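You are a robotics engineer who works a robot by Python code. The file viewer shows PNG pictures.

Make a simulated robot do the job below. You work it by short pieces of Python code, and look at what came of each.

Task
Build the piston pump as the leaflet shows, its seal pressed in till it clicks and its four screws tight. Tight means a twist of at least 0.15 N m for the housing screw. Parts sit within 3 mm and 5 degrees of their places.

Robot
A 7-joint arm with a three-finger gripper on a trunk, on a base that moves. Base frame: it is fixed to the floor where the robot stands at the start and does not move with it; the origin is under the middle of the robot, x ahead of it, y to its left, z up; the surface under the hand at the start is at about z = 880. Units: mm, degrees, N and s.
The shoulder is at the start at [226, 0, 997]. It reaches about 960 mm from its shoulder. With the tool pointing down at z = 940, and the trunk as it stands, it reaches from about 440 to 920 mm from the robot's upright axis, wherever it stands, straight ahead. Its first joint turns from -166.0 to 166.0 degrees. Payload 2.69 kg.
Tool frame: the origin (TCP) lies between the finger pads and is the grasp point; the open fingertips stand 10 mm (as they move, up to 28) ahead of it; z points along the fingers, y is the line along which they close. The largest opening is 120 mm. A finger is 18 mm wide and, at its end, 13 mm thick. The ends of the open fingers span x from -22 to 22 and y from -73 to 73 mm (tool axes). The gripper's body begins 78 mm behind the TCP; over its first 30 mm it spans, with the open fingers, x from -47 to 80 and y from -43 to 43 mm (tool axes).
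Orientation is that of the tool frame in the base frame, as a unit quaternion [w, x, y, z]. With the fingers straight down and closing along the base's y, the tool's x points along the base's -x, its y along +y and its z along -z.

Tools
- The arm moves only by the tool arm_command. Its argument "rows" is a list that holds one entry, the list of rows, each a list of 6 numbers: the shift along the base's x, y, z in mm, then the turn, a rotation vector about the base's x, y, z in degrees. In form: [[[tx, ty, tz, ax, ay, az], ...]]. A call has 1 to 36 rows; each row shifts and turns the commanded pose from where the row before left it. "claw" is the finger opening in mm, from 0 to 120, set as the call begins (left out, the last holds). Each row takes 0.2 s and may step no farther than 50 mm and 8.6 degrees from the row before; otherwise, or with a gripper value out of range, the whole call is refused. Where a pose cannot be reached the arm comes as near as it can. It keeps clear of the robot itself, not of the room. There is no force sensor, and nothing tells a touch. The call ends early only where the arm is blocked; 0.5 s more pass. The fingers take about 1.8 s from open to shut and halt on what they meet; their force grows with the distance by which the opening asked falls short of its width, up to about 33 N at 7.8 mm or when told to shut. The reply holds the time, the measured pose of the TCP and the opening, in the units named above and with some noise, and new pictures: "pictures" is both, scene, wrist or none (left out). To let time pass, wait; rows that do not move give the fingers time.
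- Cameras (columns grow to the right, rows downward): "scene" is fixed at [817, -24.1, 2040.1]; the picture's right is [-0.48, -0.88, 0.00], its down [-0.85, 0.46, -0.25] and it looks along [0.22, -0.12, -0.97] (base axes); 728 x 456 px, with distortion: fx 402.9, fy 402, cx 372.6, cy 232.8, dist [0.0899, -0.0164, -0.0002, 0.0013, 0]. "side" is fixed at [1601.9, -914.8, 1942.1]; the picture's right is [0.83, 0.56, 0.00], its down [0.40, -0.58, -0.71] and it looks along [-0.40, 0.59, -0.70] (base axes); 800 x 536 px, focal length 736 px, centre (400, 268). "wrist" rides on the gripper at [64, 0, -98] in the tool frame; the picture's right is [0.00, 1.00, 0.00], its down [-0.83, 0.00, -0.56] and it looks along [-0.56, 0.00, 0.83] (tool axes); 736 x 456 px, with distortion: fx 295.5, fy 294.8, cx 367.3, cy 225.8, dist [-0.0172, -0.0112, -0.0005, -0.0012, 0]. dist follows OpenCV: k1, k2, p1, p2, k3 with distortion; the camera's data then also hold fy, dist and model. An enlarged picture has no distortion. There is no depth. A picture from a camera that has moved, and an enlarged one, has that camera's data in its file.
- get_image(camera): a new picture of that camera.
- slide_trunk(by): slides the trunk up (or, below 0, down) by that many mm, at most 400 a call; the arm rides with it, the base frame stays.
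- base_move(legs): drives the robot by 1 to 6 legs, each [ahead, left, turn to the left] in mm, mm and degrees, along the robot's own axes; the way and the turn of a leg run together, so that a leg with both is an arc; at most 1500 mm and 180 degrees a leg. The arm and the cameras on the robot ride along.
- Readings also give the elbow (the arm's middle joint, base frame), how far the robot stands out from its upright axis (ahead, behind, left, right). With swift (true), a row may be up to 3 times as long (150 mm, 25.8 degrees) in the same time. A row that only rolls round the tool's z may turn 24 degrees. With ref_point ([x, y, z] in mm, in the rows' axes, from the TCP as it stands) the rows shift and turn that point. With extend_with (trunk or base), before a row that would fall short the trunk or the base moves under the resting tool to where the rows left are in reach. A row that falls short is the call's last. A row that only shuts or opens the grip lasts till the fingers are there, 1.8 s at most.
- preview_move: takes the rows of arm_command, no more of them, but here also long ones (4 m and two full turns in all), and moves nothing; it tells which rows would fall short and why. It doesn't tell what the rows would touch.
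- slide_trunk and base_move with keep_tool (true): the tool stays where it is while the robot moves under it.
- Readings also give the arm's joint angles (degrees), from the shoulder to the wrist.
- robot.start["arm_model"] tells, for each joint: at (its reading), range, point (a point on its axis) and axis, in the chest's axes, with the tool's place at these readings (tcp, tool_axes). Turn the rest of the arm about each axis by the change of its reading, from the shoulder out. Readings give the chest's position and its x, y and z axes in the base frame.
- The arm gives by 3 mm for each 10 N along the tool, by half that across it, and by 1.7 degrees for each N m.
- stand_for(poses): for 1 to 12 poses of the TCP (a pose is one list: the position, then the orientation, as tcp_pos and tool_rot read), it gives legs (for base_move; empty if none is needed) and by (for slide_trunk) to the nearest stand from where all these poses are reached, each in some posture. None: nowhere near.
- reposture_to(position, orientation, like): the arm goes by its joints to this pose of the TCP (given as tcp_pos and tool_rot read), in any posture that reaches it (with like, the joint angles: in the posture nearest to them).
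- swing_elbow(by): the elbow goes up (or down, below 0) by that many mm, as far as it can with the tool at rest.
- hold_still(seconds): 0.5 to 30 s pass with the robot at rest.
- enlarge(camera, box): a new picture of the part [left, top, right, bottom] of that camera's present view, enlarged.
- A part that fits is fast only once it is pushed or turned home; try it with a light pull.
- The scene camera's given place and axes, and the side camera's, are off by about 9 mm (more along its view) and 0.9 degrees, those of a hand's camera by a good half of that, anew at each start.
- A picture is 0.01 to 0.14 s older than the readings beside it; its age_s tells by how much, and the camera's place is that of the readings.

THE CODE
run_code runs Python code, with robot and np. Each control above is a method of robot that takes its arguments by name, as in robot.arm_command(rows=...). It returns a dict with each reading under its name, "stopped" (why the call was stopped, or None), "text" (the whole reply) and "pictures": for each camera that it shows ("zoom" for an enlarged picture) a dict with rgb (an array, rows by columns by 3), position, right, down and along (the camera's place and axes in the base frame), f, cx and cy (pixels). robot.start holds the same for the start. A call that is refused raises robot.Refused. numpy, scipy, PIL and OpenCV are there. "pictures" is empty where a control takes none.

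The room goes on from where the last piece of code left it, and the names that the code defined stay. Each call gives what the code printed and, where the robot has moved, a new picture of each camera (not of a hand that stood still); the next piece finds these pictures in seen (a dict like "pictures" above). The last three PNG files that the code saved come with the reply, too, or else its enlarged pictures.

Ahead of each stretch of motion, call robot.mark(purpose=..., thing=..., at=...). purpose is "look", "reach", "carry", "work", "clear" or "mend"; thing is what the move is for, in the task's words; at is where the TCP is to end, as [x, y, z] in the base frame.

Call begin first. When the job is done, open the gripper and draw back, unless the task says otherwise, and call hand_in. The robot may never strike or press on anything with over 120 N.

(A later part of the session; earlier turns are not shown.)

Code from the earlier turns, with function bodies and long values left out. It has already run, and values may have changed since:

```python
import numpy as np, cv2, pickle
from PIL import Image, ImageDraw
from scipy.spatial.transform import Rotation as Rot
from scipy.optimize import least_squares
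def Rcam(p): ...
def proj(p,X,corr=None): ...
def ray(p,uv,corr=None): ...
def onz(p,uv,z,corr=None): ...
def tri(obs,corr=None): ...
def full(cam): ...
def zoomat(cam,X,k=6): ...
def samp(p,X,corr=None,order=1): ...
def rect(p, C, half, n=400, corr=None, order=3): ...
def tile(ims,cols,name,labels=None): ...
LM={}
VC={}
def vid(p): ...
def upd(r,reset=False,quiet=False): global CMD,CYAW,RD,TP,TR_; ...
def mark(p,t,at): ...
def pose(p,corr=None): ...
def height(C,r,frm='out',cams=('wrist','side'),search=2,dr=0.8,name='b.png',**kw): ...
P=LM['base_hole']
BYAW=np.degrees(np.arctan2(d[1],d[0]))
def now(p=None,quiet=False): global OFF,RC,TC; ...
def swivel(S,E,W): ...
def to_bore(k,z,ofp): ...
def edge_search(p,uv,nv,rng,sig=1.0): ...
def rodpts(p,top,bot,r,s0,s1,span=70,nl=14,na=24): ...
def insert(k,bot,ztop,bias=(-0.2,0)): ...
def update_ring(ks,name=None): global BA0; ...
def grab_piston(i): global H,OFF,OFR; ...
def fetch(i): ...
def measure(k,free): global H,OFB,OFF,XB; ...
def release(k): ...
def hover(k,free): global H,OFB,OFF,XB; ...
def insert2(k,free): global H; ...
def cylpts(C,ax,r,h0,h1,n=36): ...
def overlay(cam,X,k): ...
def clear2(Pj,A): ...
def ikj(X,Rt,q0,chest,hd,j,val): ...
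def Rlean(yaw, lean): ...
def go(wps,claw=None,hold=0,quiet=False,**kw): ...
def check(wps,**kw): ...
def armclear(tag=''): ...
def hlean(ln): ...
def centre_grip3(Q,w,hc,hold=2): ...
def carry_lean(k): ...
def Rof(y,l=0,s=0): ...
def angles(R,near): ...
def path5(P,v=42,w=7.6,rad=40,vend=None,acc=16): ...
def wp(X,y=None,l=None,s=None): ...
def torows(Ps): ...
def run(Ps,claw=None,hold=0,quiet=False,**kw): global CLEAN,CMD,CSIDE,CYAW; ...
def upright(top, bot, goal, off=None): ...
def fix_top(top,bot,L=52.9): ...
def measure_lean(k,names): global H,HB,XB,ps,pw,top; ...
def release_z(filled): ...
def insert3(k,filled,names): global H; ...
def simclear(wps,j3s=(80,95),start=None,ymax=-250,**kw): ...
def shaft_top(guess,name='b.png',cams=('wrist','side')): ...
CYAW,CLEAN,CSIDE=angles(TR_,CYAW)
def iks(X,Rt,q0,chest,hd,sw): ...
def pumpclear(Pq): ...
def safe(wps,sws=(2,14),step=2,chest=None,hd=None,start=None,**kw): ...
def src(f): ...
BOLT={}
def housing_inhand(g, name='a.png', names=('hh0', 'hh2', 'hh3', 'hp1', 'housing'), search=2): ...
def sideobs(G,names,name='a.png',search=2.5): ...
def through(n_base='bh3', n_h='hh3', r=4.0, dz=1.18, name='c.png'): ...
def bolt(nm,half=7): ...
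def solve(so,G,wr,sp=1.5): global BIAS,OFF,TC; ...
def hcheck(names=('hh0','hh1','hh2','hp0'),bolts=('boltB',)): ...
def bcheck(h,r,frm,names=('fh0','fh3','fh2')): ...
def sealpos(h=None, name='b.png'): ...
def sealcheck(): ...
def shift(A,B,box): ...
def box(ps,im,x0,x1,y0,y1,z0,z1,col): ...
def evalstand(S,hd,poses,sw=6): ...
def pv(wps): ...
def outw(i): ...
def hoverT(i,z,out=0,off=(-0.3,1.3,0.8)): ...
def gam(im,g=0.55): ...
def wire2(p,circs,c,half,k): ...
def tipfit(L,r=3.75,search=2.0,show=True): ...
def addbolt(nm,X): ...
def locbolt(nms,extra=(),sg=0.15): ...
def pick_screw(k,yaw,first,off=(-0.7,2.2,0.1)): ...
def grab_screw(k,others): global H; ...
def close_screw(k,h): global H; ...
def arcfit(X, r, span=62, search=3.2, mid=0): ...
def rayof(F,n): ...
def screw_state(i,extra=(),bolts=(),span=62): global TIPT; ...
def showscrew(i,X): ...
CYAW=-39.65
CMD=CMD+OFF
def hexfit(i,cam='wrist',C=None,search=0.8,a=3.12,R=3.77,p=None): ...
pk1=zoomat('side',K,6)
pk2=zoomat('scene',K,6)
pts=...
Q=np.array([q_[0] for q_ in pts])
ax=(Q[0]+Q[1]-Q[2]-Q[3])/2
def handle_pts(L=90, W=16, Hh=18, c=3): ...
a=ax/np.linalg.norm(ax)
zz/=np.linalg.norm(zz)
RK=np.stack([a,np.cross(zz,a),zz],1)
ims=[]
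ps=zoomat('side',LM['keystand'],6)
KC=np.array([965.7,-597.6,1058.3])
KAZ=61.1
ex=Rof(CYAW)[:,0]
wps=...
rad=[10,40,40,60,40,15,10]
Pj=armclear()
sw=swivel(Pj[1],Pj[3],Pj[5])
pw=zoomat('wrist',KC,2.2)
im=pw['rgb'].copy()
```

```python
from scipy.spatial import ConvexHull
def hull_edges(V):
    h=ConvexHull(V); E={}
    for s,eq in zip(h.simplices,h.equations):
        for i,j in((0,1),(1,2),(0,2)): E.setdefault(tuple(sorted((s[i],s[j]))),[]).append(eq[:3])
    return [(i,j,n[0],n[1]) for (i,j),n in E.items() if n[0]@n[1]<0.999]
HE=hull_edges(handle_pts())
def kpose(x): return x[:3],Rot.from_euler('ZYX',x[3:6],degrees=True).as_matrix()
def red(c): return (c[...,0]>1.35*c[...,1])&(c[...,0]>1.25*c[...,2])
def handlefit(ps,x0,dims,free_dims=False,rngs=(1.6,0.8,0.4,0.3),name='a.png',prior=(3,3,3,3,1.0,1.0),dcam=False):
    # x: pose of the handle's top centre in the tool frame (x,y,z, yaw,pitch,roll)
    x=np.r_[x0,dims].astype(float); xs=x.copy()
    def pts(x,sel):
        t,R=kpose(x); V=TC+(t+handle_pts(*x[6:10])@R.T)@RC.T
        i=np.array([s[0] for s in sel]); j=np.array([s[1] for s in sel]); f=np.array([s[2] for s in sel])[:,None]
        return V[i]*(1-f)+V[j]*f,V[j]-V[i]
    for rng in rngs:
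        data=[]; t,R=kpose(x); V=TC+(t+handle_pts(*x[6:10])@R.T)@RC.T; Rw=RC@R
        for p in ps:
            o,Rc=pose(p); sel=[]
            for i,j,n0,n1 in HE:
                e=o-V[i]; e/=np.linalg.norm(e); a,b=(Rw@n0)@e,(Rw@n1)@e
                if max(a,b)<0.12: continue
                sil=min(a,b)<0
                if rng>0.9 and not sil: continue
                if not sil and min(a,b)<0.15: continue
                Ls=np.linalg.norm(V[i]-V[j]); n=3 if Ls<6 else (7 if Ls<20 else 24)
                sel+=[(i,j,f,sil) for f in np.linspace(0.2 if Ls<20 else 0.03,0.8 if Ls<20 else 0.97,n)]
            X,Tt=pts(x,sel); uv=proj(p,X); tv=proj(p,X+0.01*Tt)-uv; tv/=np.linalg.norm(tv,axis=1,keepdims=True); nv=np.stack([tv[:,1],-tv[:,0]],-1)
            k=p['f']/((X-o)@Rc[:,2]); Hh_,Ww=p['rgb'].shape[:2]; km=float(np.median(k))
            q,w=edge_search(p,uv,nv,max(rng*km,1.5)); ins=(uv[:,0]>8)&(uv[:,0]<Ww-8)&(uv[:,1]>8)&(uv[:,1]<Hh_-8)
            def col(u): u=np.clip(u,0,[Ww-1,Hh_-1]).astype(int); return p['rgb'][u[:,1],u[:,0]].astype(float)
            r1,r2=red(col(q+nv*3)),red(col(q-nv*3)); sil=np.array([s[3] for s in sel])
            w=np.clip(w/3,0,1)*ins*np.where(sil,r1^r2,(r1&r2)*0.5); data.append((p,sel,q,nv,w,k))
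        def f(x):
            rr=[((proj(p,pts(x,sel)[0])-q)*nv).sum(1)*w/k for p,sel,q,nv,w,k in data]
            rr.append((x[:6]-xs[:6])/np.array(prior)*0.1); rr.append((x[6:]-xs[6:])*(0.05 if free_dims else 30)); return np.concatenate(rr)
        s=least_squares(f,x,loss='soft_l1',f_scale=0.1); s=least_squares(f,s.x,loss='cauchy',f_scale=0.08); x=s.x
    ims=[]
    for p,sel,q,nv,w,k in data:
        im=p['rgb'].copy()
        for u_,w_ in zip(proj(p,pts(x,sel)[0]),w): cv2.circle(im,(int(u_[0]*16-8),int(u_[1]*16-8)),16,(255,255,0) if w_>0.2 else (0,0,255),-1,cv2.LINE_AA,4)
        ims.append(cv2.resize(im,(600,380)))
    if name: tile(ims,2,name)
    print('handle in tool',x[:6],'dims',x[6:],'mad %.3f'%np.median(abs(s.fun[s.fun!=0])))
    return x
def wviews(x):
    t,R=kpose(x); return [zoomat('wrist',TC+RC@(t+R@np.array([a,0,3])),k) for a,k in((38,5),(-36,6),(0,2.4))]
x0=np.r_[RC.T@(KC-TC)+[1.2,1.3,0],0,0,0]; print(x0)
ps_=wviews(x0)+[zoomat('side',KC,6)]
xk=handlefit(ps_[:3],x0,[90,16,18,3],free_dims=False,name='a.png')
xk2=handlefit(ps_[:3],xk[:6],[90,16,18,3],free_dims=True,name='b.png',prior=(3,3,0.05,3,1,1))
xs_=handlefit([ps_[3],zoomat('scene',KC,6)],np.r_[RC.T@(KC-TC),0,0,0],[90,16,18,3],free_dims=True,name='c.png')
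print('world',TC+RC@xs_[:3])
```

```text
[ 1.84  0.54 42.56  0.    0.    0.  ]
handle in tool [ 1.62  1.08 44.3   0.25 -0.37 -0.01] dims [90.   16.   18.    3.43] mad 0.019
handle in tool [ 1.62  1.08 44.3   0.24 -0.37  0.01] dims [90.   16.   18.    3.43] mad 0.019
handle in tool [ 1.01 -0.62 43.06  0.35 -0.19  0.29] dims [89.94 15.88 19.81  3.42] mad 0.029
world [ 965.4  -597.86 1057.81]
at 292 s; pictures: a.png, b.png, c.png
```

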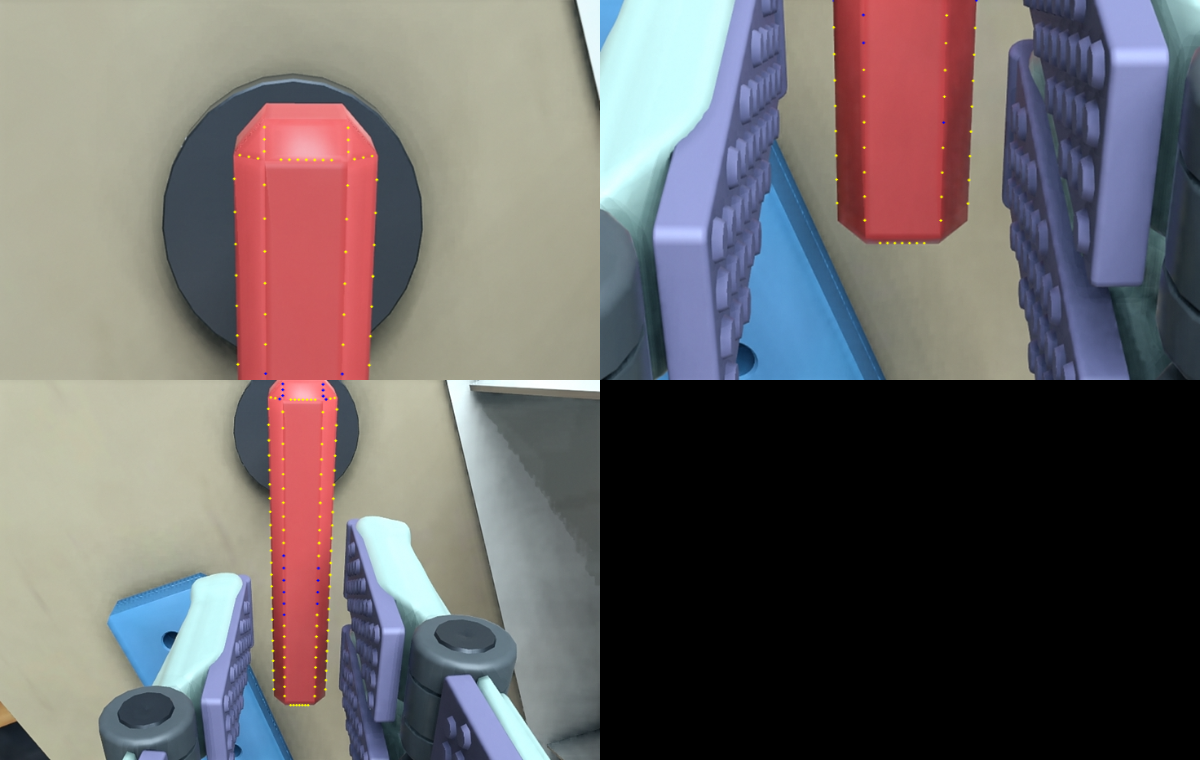

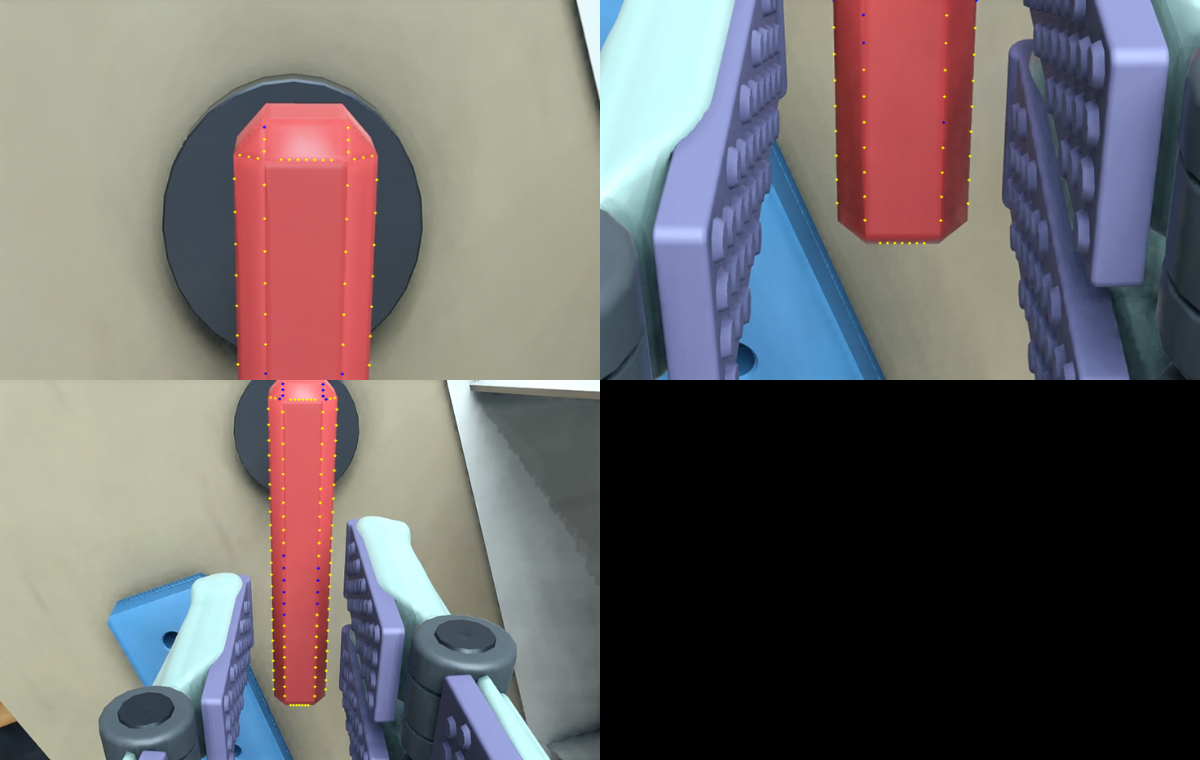

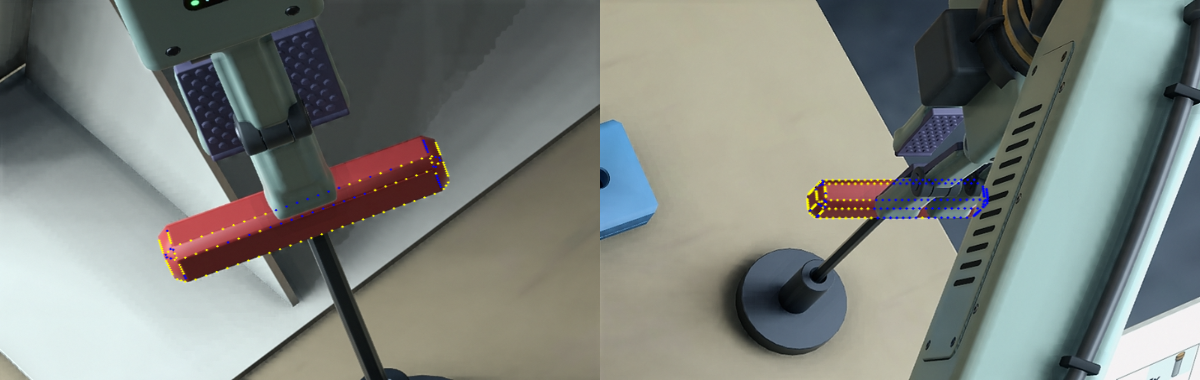

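```python
KD=[90,16,20,3.45]
import re
def align_to(xk,goal=(0.2,0.2,5.5),roll=False):
    t,R=kpose(np.r_[xk[:5],xk[5] if roll else 0]); dR=RC@R@RC.T
    Tn=TC+RC@t-dR@RC@np.array(goal)
    return wp(CMD+Tn-TC,*angles(dR@Rof(CYAW,CLEAN,CSIDE),CYAW))
KW=np.array([965.4,-597.86,1057.8])
w_=align_to(xk); print(w_)
w0=list(w_); w0[2]+=30
go([w0,w_],claw=28,v=16,rad=4,vend=3); now()
Pj=armclear(); print('swivel',swivel(Pj[1],Pj[3],Pj[5]))
x0=np.array([0.2,0.2,5.5,0,0,0]); xk=handlefit(wviews(x0),x0,KD,name='a.png',rngs=(2.2,1.0,0.8,0.4,0.3))
```

```text
[964.0586535008104, -598.4789809837162, 1063.2043599498, 60.64927164283431, 0.372629492320149, -0.003129243631824152]
t 292.9 tcp [ 963.7 -596.3 1062.3] yaw 61.18 tilt [0.02 0.41] | err [-0.36  2.18 -0.9 ] 0.53 | grip 27.4 elbow [727.8, -340.2, 1204.9] q [15.1, 117.7, 88.5, 64.9, -114.7, -103.0, -114.1] chest [326.5, -436.8, 1037.3] 
 q [15.1, 117.7, 88.5, 64.9, -114.7, -103.0, -114.1] elbow [ 730. -338. 1205.] clear [127.  92.  65.  73.  75.]
swivel 14.5651122957209
handle in tool [1.69 0.43 3.97 0.   0.22 0.15] dims [90.   16.   20.    3.45] mad 0.013
at 293 s; pictures: scene, wrist, side, a.png
```

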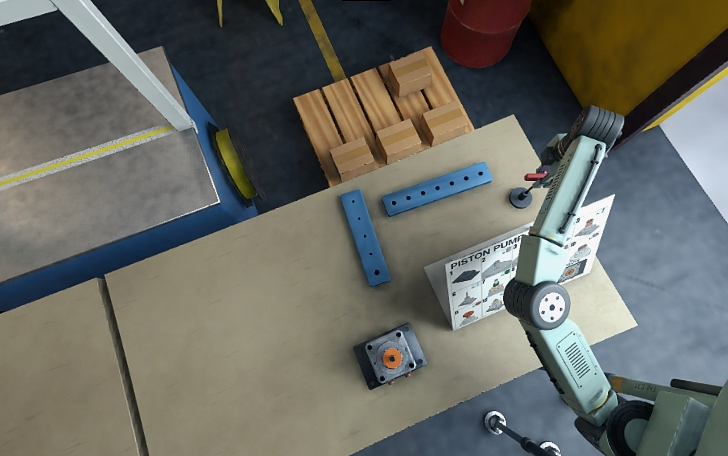

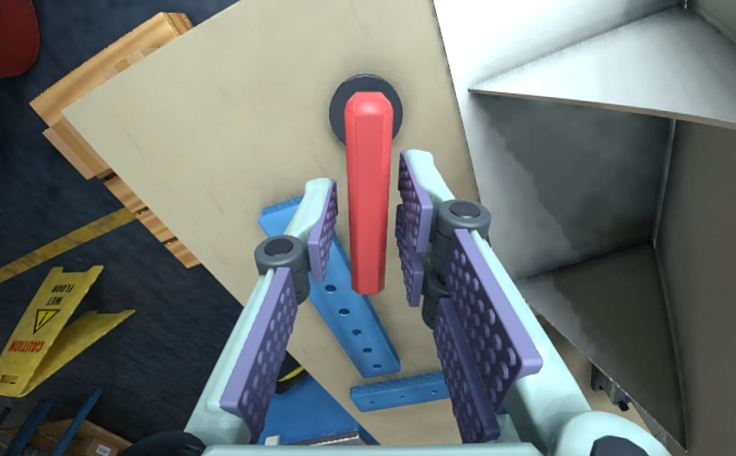

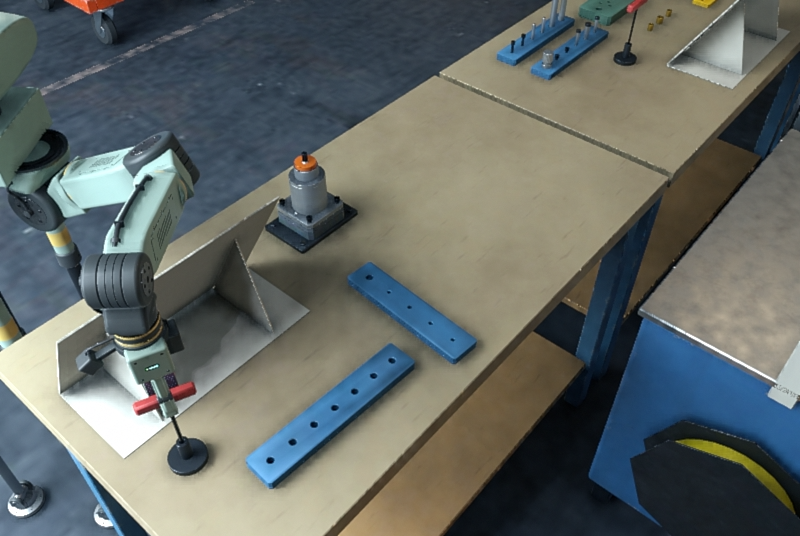

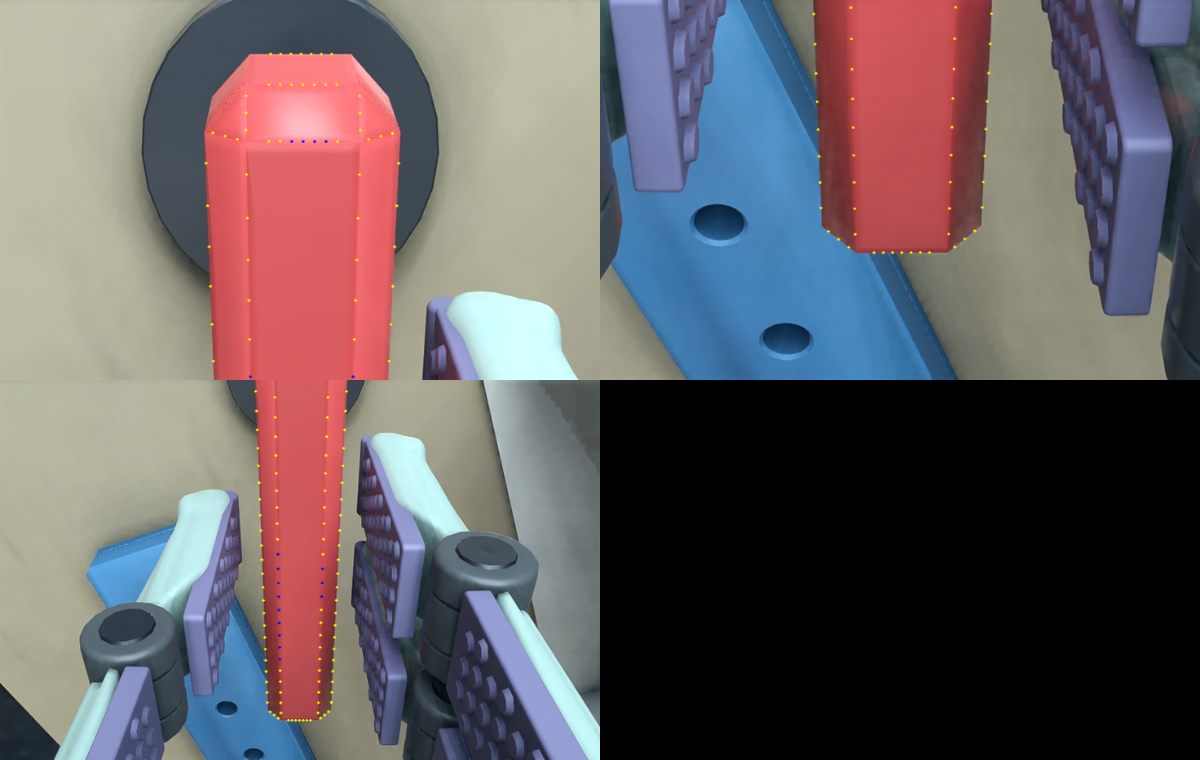

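```python
w_=align_to(xk,goal=(0.2,0.25,4.3)); print(np.array(w_)-wp(CMD))
run(np.array([w_]),claw=21,quiet=True); now()
x0=np.array([0.2,0.2,4.3,0,0,0]); xk=handlefit(wviews(x0),x0,KD,name=None,rngs=(2.2,1.0,0.8,0.4,0.3))
w_=align_to(np.r_[xk[:3],0,0,0],goal=(0.2,0.25,xk[2])); d=np.array(w_[:3])-CMD; print(d)
run(np.array([wp(CMD+(d if np.linalg.norm(d)>0.5 else 0*d))]),claw=11,hold=2); now()
xk=handlefit(wviews(x0),np.r_[0.2,0.2,xk[2],0,0,0],KD,name='a.png',rngs=(1.6,1.0,0.8,0.4,0.3))
KEY_GRASP=dict(cmd=CMD.copy(),ang=(CYAW,CLEAN,CSIDE),xk=xk.copy())
Image.fromarray(zoomat('side',LM['keystand']+[0,0,50],4.5)['rgb']).save('c.png')
```

```text
[-0.87 -1.2   0.32 -0.   -0.22  0.  ]
handle in tool [ 0.3   0.43  4.06 -0.03  0.1   0.15] dims [90.   16.   20.    3.45] mad 0.014
[-0.21 -0.    0.  ]
t 294.7 tcp [ 962.3 -597.7 1062.2] yaw 61.18 tilt [-0.08  0.35] | err [-0.89  1.98 -1.32] 0.53 | grip 16.1 elbow [731.5, -338.1, 1206.3] q [15.3, 117.7, 88.5, 64.9, -114.7, -103.0, -114.3] chest [326.5, -436.8, 1037.3] 
handle in tool [-0.56  0.01  4.03 -0.14  0.09  0.04] dims [90.   16.   20.    3.45] mad 0.017
at 295 s; pictures: scene, wrist, side, a.png, c.png
```

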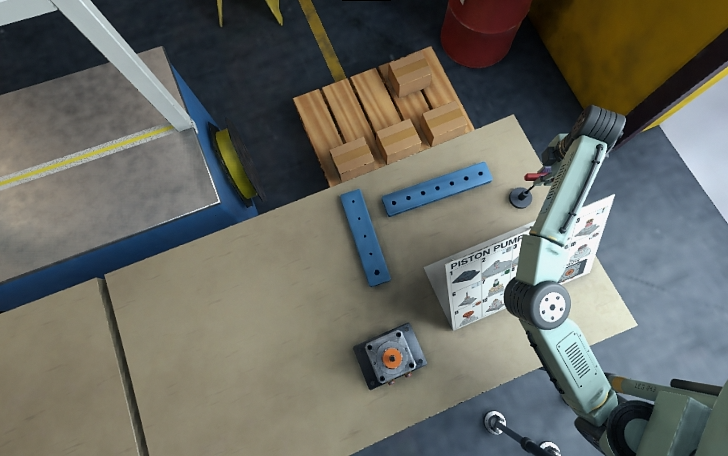

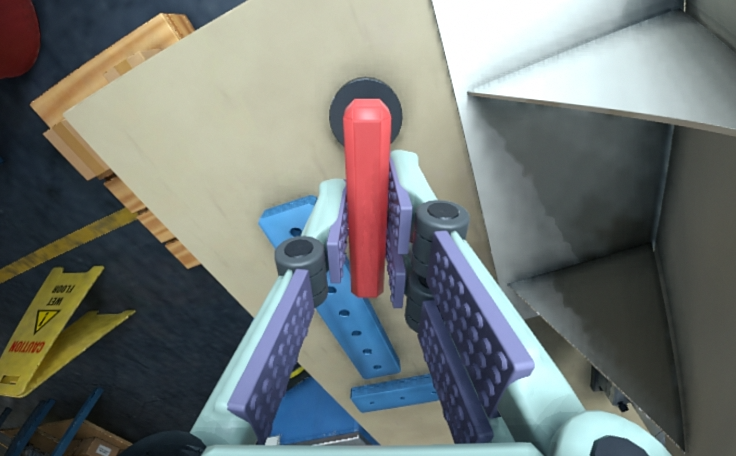

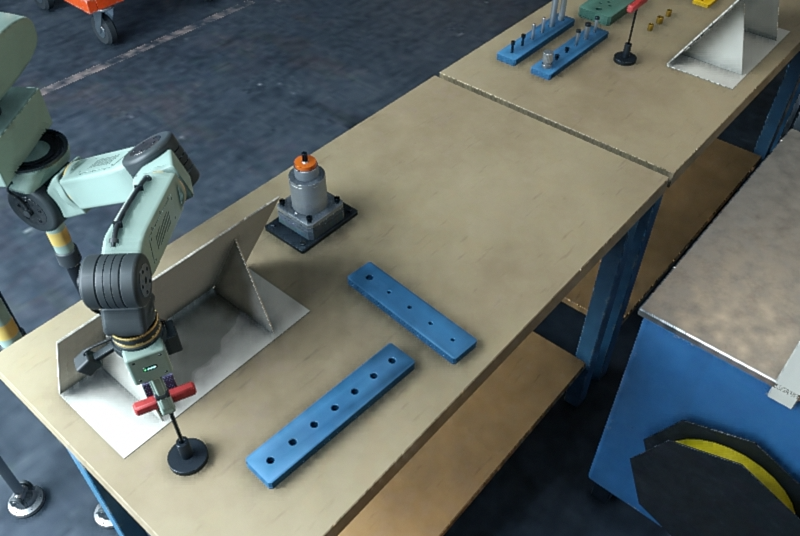

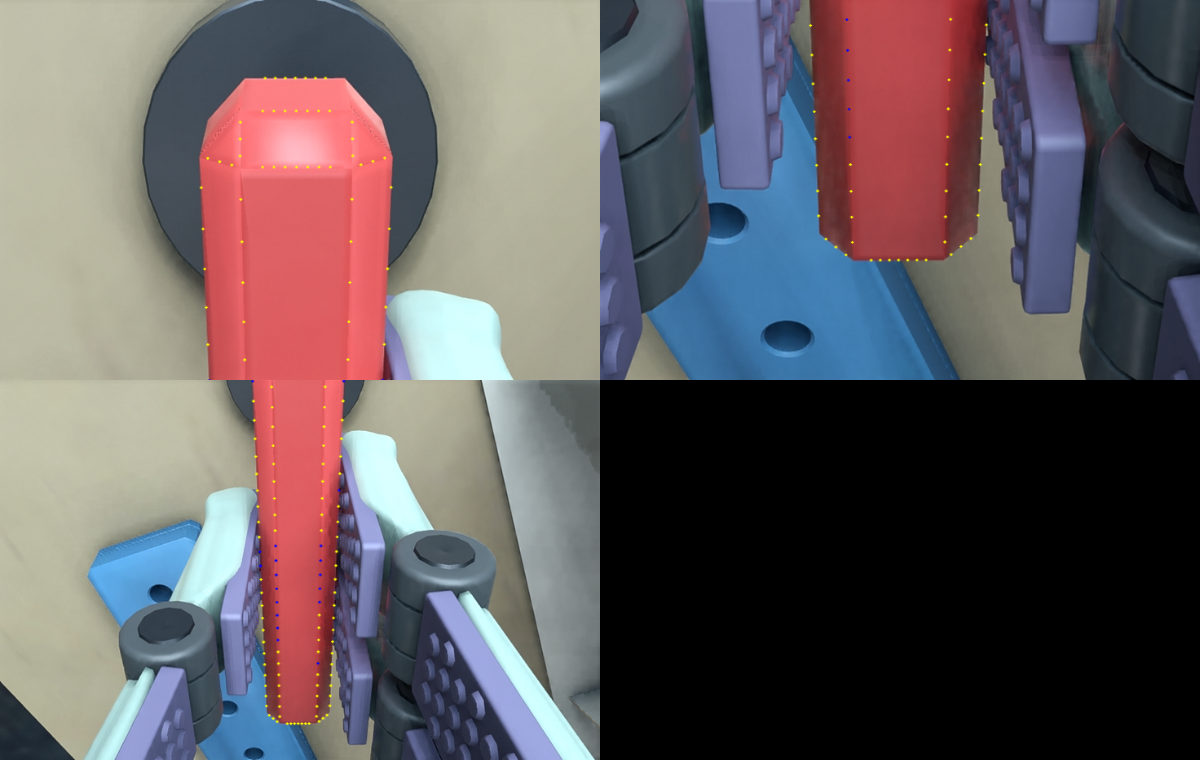

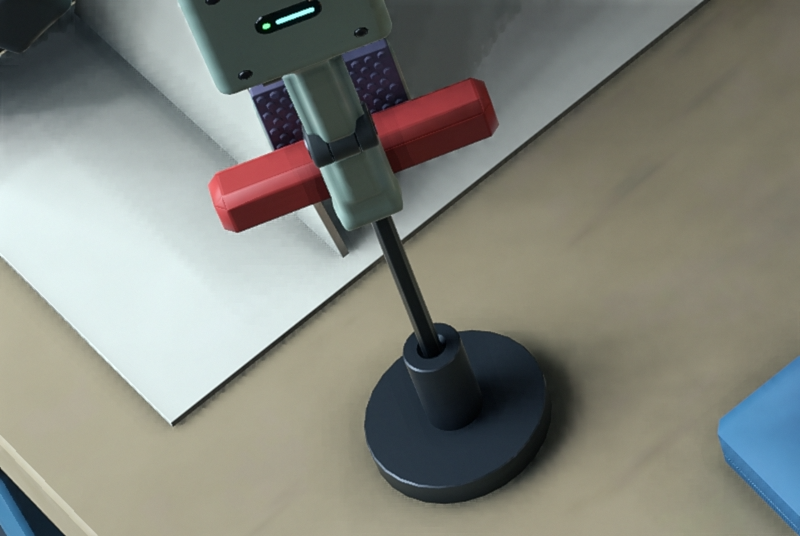

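```python
addbolt('kst',onz(full('wrist'),(340,110),892))
mark('carry','hex key for the screws',np.r_[LM['h1'][:2],1125])
wps=[wp(CMD+[0,0,64])]; safe(wps,sws=(10,))
go(wps,v=16,vend=6); now()
xk=handlefit(wviews(xk),xk[:6],KD,name=None,rngs=(1.0,0.8,0.4,0.3))
X=LM['keystand']+[0,0,15]
pa=zoomat('side',X,6); pb=zoomat('scene',X,6)
Image.fromarray(gam(pa['rgb'],0.7)).save('a.png'); Image.fromarray(gam(pb['rgb'],0.7)).save('b.png')
```

```text
4 rows; (arm-leaflet, arm-pump, hand-leaflet) [(62, 274, 64)] every row is in reach
t 296.2 tcp [ 962.2 -599.6 1127.5] yaw 61.18 tilt [-0.08  0.35] | err [-0.99  0.08 -0.02] 0.53 | grip 16.1 elbow [720.9, -369.4, 1225.7] q [20.2, 121.1, 86.7, 53.7, -114.1, -110.6, -110.2] chest [326.5, -436.7, 1037.3] 
handle in tool [-0.55  0.    4.04 -0.15  0.07  0.13] dims [90.   16.   20.    3.45] mad 0.018
at 296 s; pictures: scene, wrist, side, a.png, b.png
```

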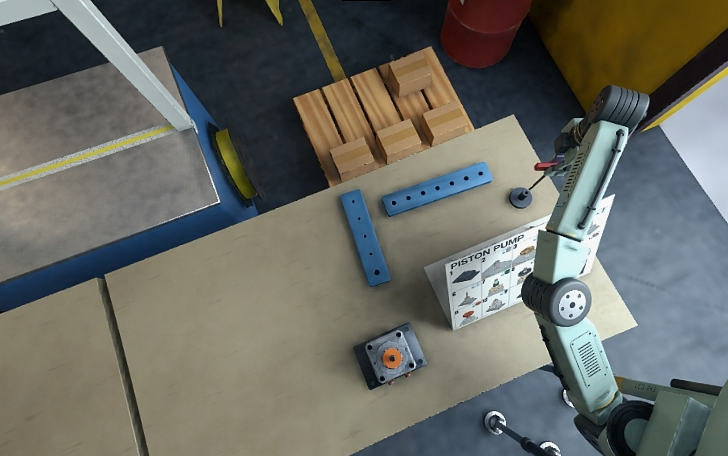

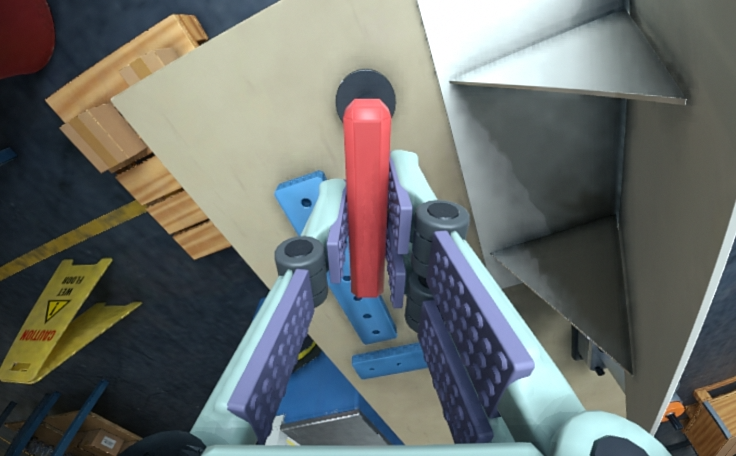

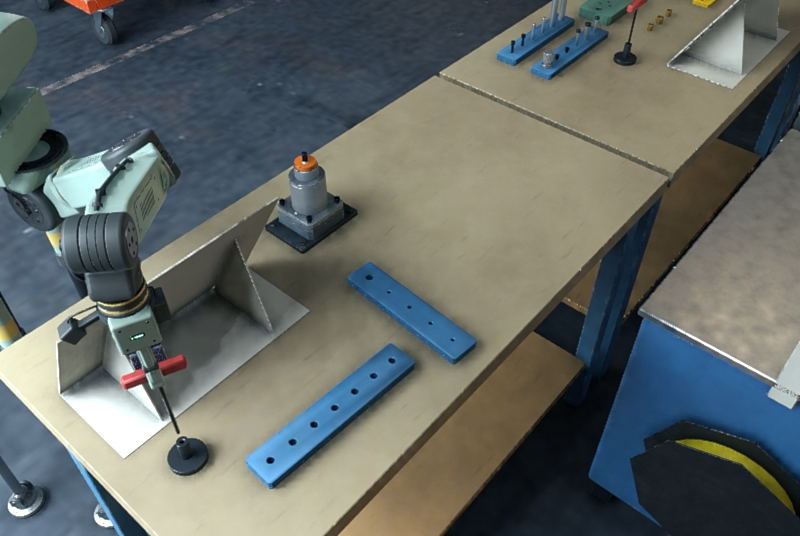

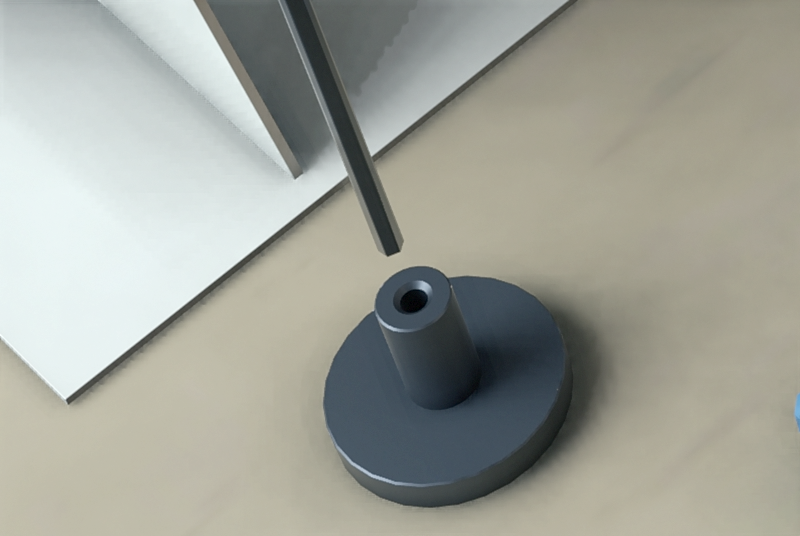

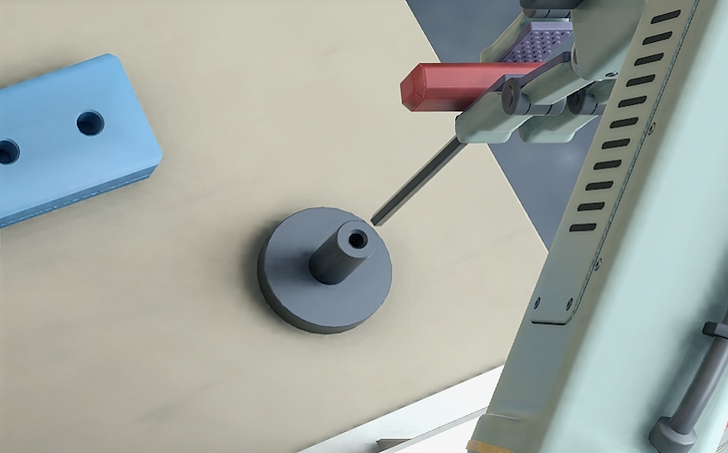

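```python
def keyfit(ps,tip,top,ph,a=2.9,free_a=True,rngs=(1.2,0.7,0.4,0.3),name='a.png',smax=30,prior=(3,3,3),ends=True):
    # hexagonal rod: tip = centre of its end (base frame); ph = azimuth of a corner
    x=np.r_[tip,ph,a].astype(float); xs=x.copy()
    def geo(x):
        ax=(top-x[:3])/np.linalg.norm(top-x[:3]); A=np.radians(x[3]+60*np.arange(6)); D=np.stack([np.cos(A),np.sin(A),0*A],-1); D-=np.outer(D@ax,ax)
        return x[:3]+D*x[4]/np.cos(np.pi/6),ax,(D+np.roll(D,-1,0))/np.sqrt(3)
    def pts(x,sel):
        V,ax,N=geo(x); X=np.array([V[k]+ax*s if t==0 else V[k]*(1-s)+V[(k+1)%6]*s for t,k,s,w in sel]); T=np.array([ax if t==0 else V[(k+1)%6]-V[k] for t,k,s,w in sel]); return X,T
    for rng in rngs:
        data=[]; V,ax,N=geo(x)
        for p in ps:
            o,Rc=pose(p); e=o-x[:3]; e-=ax*(e@ax); e/=np.linalg.norm(e); v=N@e; sel=[]
            for k in range(6):
                a_,b_=v[k-1],v[k]
                if max(a_,b_)>0 and min(a_,b_)<=0: sel+=[(0,k,s,1) for s in np.linspace(1.5,smax,14)]
                elif min(a_,b_)>0.25 and rng<0.9 and p['cam']=='side': sel+=[(0,k,s,0.6) for s in np.linspace(1.5,smax,14)]
                if v[k]>0.3 and ends: sel+=[(1,k,s,1) for s in (0.2,0.35,0.5,0.65,0.8)]
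            X,T=pts(x,sel); uv=proj(p,X); tv=proj(p,X+0.01*T)-uv; tv/=np.linalg.norm(tv,axis=1,keepdims=True); nv=np.stack([tv[:,1],-tv[:,0]],-1)
            k=p['f']/((x[:3]-o)@Rc[:,2]); q,w=edge_search(p,uv,nv,max(rng*k,1.3),0.6); data.append((p,sel,q,nv,np.clip(w/3,0,1)*np.array([s[3] for s in sel]),k))
        def f(x):
            rr=[((proj(p,pts(x,sel)[0])-q)*nv).sum(1)*w/k for p,sel,q,nv,w,k in data]
            rr+=[(x[:3]-xs[:3])/np.array(prior)*0.1,[(x[3]-xs[3])*0.005,(x[4]-xs[4])*(0.05 if free_a else 20)]]; return np.concatenate(rr)
        s=least_squares(f,x,loss='soft_l1',f_scale=0.1); s=least_squares(f,s.x,loss='cauchy',f_scale=0.1); x=s.x
    ims=[]
    for p,sel,q,nv,w,k in data:
        c=proj(p,x[:3]+[0,0,5]); sc=200/(13*k); M=np.array([[sc,0,200-sc*(c[0]-.5)],[0,sc,200-sc*(c[1]-.5)]]); im=cv2.warpAffine(gam(p['rgb'],0.6),M,(400,400),flags=cv2.INTER_CUBIC)
        for u in (proj(p,pts(x,sel)[0])-c)*sc+200: cv2.circle(im,(int(u[0]*16),int(u[1]*16)),16,(255,0,0),-1,cv2.LINE_AA,4)
        ims.append(im)
    if name: tile(ims,len(ims),name)
    print('key tip',x[:3],'corner az %.1f apothem %.2f length %.2f'%(x[3]%60,x[4],np.linalg.norm(top-x[:3])),'in tool',RC.T@(x[:3]-TC)); return x
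# hand pose from the handle as the fixed cameras see it
xs_=handlefit([zoomat('side',TC,6),zoomat('scene',TC,6)],xk[:6],KD,name='b.png',prior=(3,3,3,0.2,0.2,0.2))
d=RC@(xs_[:3]-xk[:3]); p=full('wrist'); VC[vid(p)][:3]+=Rcam(p).T@d; now(p)
tip0=tri([(pa,(390,247)),(pb,(375,220))])[0]; print(tip0)
top=TC+RC@xk[:3]
for ph in (KAZ,KAZ+30): kx=keyfit([pa,pb],tip0,top,ph,name='a.png' if ph==KAZ else 'c.png')
print(height(LM['keystand'],4.9,'out',cams=('side','scene'),name=None))
```

```text
handle in tool [-1.85 -1.45  3.82 -0.04  0.25  0.27] dims [90.   16.   20.    3.45] mad 0.061
TC [ 965.22 -598.96 1126.42] yaw 61.12 tilt [-0.08  0.43] OFF [ 2.02  0.72 -1.1 ]
[ 965.92 -598.23  956.83]
key tip [ 964.9  -597.4   955.42] corner az 56.8 apothem 2.55 length 166.97 in tool [ -0.21   0.21 171.01]
key tip [ 964.8  -597.03  956.38] corner az 23.2 apothem 2.45 length 166.01 in tool [ -0.49   0.48 170.05]
centre [ 965.59 -597.94  932.15] miss [0.07 0.07] r [np.float64(5.08), np.float64(5.0)] mad [0.05, 0.04]
[ 965.59 -597.94  932.15]
at 296 s; pictures: b.png, a.png, c.png
```

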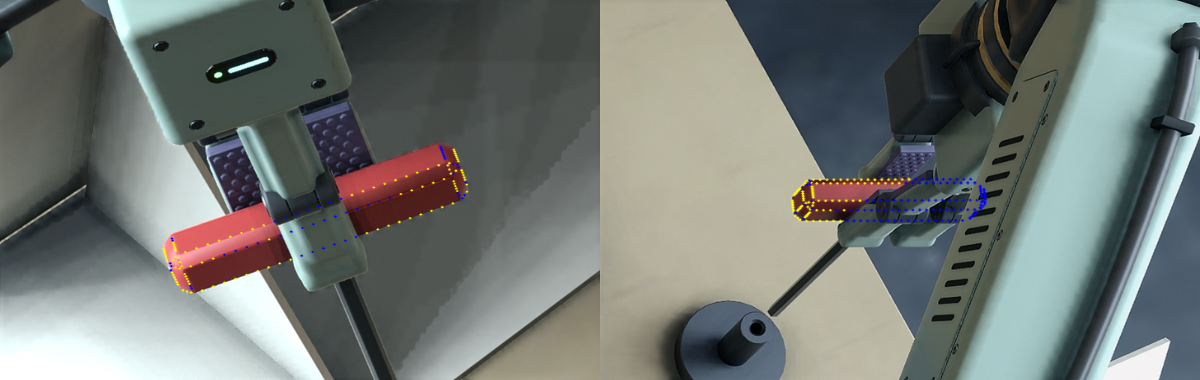

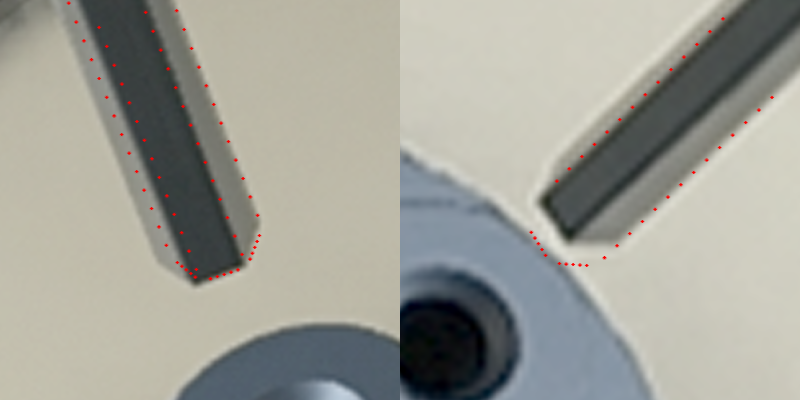

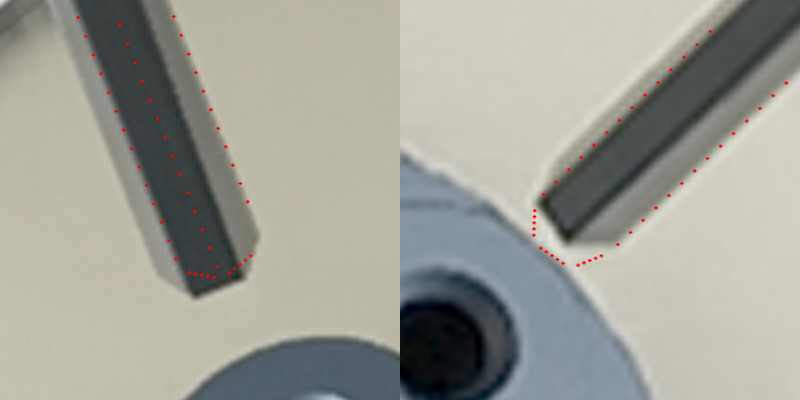

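```python
def keycoarse(p,tip,top,ph,a=2.87,search=2.0,smax=30,ends=True,along=True):
    o,Rc=pose(p); ax=(top-tip)/np.linalg.norm(top-tip); e=o-tip; e-=ax*(e@ax); e/=np.linalg.norm(e); l=np.cross(ax,e)
    A=np.radians(ph+60*np.arange(6)); D=np.stack([np.cos(A),np.sin(A),0*A],-1); V=D*a/np.cos(np.pi/6); N=(D+np.roll(D,-1,0))/np.sqrt(3); v=N@e
    X=[];Xe=[]
    for k in range(6):
        if max(v[k-1],v[k])>0.05: X+=[V[k]+ax*s for s in np.linspace(2,smax,15)]
        if v[k]>0.2: Xe+=[V[k]*(1-s)+V[(k+1)%6]*s for s in (0.2,0.4,0.6,0.8)]
    X=np.array(X); Xe=np.array(Xe); lg=lambda Y: np.log(samp(p,Y).mean(-1)+15)
    sl=[(np.clip(abs(lg(tip+X+l*(dl+.2))-lg(tip+X+l*(dl-.2))),0,0.15).sum(),dl) for dl in np.arange(-search,search+.01,.05)]; dl=max(sl)[1]
    dz=0
    if along:
        sz=[(np.clip(abs(lg(tip+Xe+l*dl+ax*(z+.3))-lg(tip+Xe+l*dl+ax*(z-.3))),0,0.3).sum(),z) for z in np.arange(-search*1.5,search*1.5+.01,.1)]; dz=max(sz)[1]
    o,d=ray(p,proj(p,tip+l*dl+ax*dz)); return proj(p,tip+l*dl+ax*dz),dl,dz
uv=[keycoarse(p,tip0,top,KAZ) for p in (pa,pb)]; print(uv)
tip1=tri([(pa,uv[0][0]),(pb,uv[1][0])]); print(tip1)
kx=keyfit([pa,pb],tip1[0],top,KAZ,a=2.87,rngs=(0.4,0.3,0.3))
```

```text
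[(array([391.57, 244.93]), np.float64(1.7763568394002505e-15), np.float64(1.0000000000000036)), (array([377.41, 220.54]), np.float64(0.45000000000000195), np.float64(0.5000000000000031))]
(array([ 965.55, -598.18,  957.44]), [0.1269663498930498, 0.12696634989311908])
key tip [ 965.62 -598.28  957.35] corner az 58.9 apothem 2.93 length 165.04 in tool [  0.2   -0.84 169.07]
at 296 s; pictures: a.png
```

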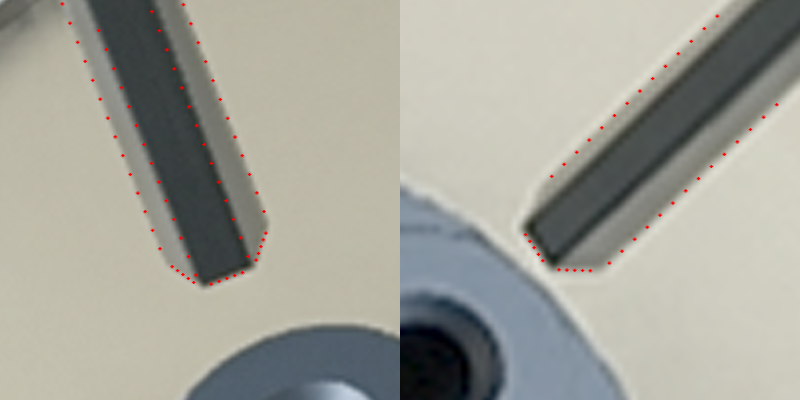

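```python
KT=np.array([-0.05,-0.55,169.05]); LM['keystand']=np.array([965.6,-597.95,932.15])
KEY_LIFT=dict(cmd=CMD.copy(),tip=kx[:3].copy(),ang=(CYAW,CLEAN,CSIDE))
Y0=107.2
T=LM['h1']+[0,0,4.0]-Rof(Y0)@KT-np.array([0.4,0.3,-0.3])
wps=[wp([985,-420,1128],CYAW,0,0),wp([980,-190,1128],68,0,0),wp(T+outw(1)*22+[25,0,9],Y0-3,0,0),wp(T+[0,0,7],Y0,0,0),wp(T,Y0,0,0)]
rad=[50,60,20,4,4]
safe(wps,rad=rad,sws=(0,10),step=1)
go(wps,rad=rad,v=34,vend=3); now()
xk=handlefit(wviews(xk),xk[:6],KD,name=None,rngs=(1.0,0.8,0.4,0.3))
print(RD["joints allow a turn about the tool's z of"])
Image.fromarray(gam(zoomat('side',LM['h1'],6)['rgb'],0.7)).save('a.png')
Image.fromarray(gam(zoomat('wrist',LM['h1'],2.2)['rgb'],0.7)).save('b.png')
```

```text
18 rows; (arm-leaflet, arm-pump, hand-leaflet) [(81, 158, 65), (89, 171, 65)] every row is in reach
t 300.7 tcp [ 795.   -80.5 1117.3] yaw 107.57 tilt [-0.32 -0.05] | err [-2.63  0.84 -1.15] 0.37 | grip 16.1 elbow [464.0, -80.5, 1215.3] q [-56.8, 118.5, 71.5, 83.0, -117.9, -109.9, -113.3] chest [325.7, -438.0, 1035.2] 
handle in tool [-0.58  0.03  3.92 -0.14  0.3   0.35] dims [90.   16.   20.    3.45] mad 0.017
[280.0, -60.0]
at 301 s; pictures: scene, wrist, side, a.png, b.png
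```

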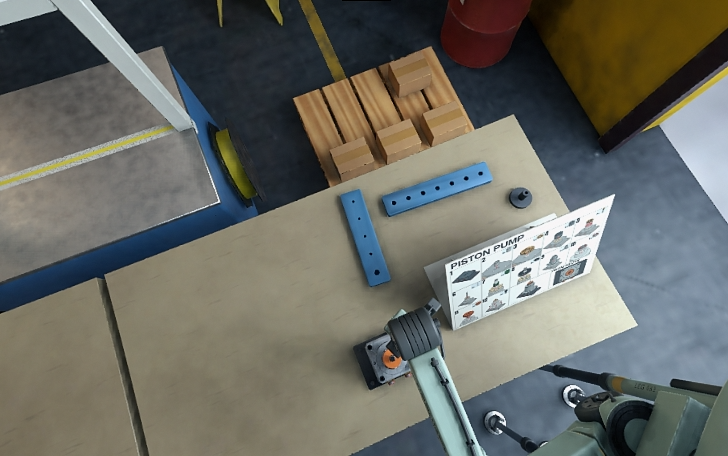

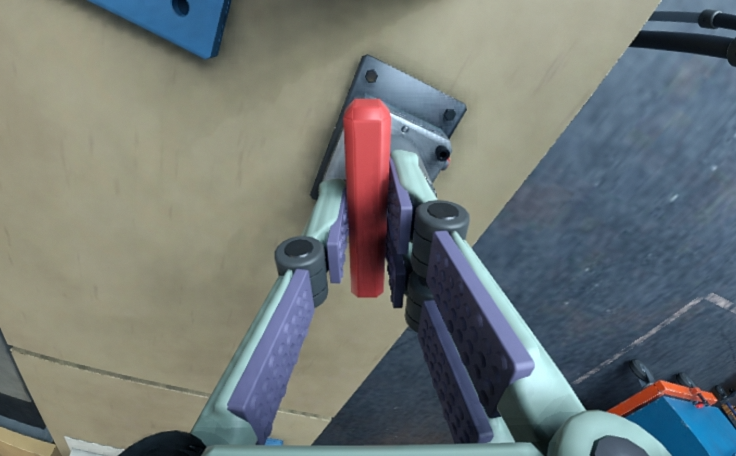

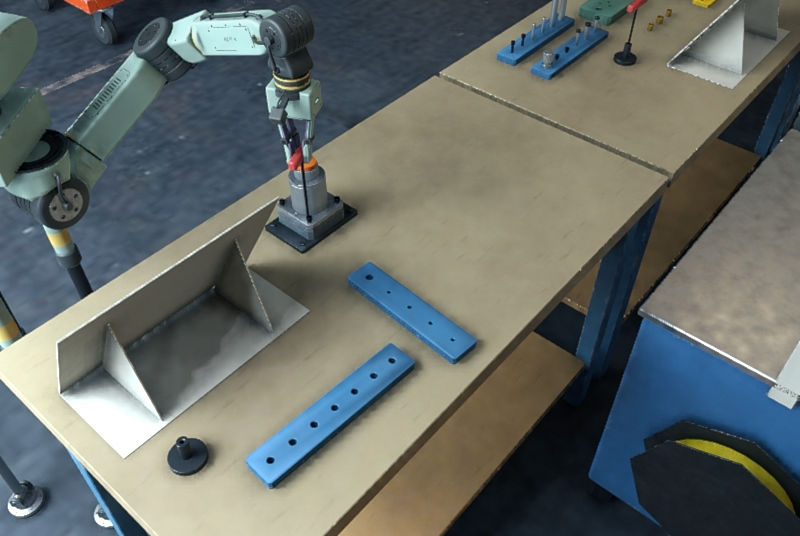

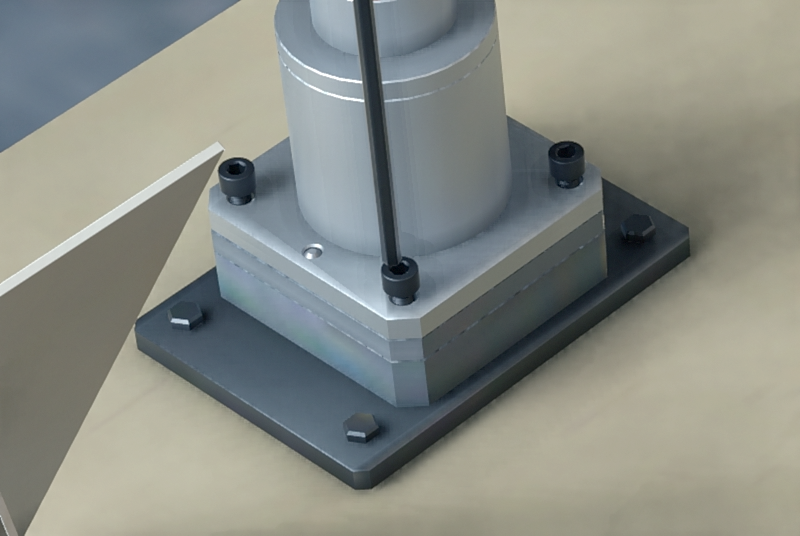

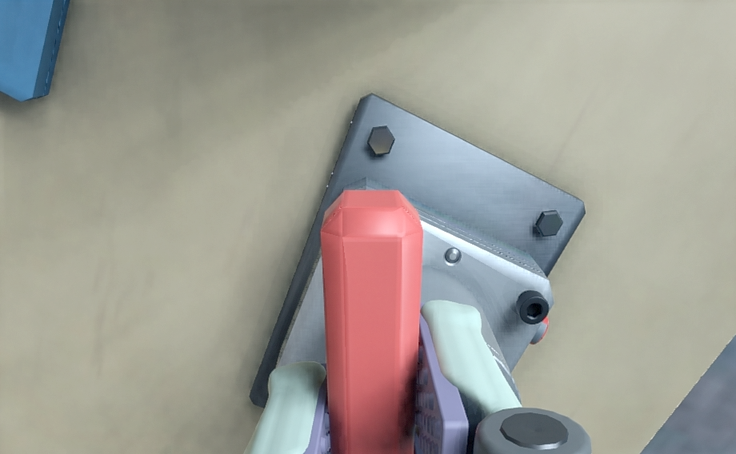

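```python
def hexpts(C,a,ph,n=7,lo=0.15):
    A=np.radians(ph+60*np.arange(7)); V=np.stack([np.cos(A),np.sin(A),0*A],-1)*a/np.cos(np.pi/6); f=np.linspace(lo,1-lo,n)[None,:,None]
    X=(V[:6,None]*(1-f)+V[1:,None]*f).reshape(-1,3); N=np.repeat((V[:6]+V[1:])/2/a,n,0); return C+X,N
def boltfit(p,C,a=4.75,ph=-6.08+30,search=2.5,fa=False,k=0.14):
    def sc(Cc,a):
        X,N=hexpts(Cc,a,ph); I=np.log(samp(p,np.vstack([X+N*k,X-N*k]))+10); g=np.linalg.norm(I[:42]-I[42:],axis=1).reshape(6,7)
        return np.sqrt(np.clip(np.median(g,axis=1),0,0.5)).sum()
    As=[a] if not fa else np.arange(a-.4,a+.41,.1)
    b=max((sc(C+[dx,dy,0],aa),dx,dy,aa) for dx in np.arange(-search,search+.01,.15) for dy in np.arange(-search,search+.01,.15) for aa in As)
    b=max((sc(C+[b[1]+dx,b[2]+dy,0],b[3]),b[1]+dx,b[2]+dy,b[3]) for dx in np.arange(-.16,.17,.04) for dy in np.arange(-.16,.17,.04))
    Cc=C+[b[1],b[2],0]; im=gam(rect(p,Cc,10,240),0.6).copy()
    for x in hexpts(Cc,b[3],ph)[0]: cv2.circle(im,(int((120-(x[1]-Cc[1])*12)*16-8),int((120-(x[0]-Cc[0])*12)*16-8)),10,(255,0,0),-1,cv2.LINE_AA,4)
    return Cc,b[3],b[0],im
Rb=Rot.from_euler('z',BYAW,degrees=True).as_matrix()
BP=[np.r_[(P+Rb@np.array([sx*45.4,sy*70.4,0]))[:2],893.0] for sx,sy in((1,1),(1,-1),(-1,-1),(-1,1))]
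views={0:['boltB','b0b'],1:['b1','b2b'],2:['boltA','b2'],3:['b0','b3']}
ims=[];OB={}
for i in range(4):
    OB[i]=[]
    for nm in views[i]:
        p=BOLT[nm][0]; Cc,a_,s_,im=boltfit(p,BP[i],fa=True,search=1.8); OB[i].append((p,proj(p,Cc))); ims.append(im); print(i,nm,Cc-BP[i],'a %.2f s %.2f'%(a_,s_))
    if i<3:
        p=zoomat('side',BP[i],6); Cc,a_,s_,im=boltfit(p,BP[i],search=3,k=0.3); OB[i].append((p,proj(p,Cc))); ims.append(im); print(i,'side',Cc-BP[i],'s %.2f'%s_)
    print('   ->',tri(OB[i]))
tile(ims,6,'a.png')
```

```text
0 boltB [ 0.6  -0.22  0.  ] a 4.85 s 4.22
0 b0b [-0.9  -0.83  0.  ] a 4.85 s 3.99
0 side [-2.02  1.65  0.  ] s 3.51
   -> (array([814.02,  29.15, 895.25]), [0.021613871400237235, 0.12388244738086417, 0.11710994675041732])
1 b1 [-1.46  0.49  0.  ] a 5.15 s 3.93
1 b2b [1.39 0.68 0.  ] a 4.95 s 4.24
1 side [-0.52  0.86  0.  ] s 3.09
   -> (array([ 799.42, -110.11,  894.52]), [0.8274844310036078, 0.4854058893499579, 0.6920145882044425])
2 boltA [ 0.38 -1.16  0.  ] a 4.95 s 4.24
2 b2 [0.98 0.75 0.  ] a 4.85 s 3.96
2 side [-1.54  2.02  0.  ] s 3.35
   -> (array([ 709.8 , -100.64,  895.51]), [0.12156237660440787, 0.1654019861737217, 0.09964470323754886])
3 b0 [-1.27 -0.71  0.  ] a 4.95 s 4.24
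3 b3 [ 1.36 -0.68  0.  ] a 4.85 s 4.24
   -> (array([724.66,  38.66, 895.67]), [0.12253909208619071, 0.12253909208619679])
at 301 s; pictures: a.png
```

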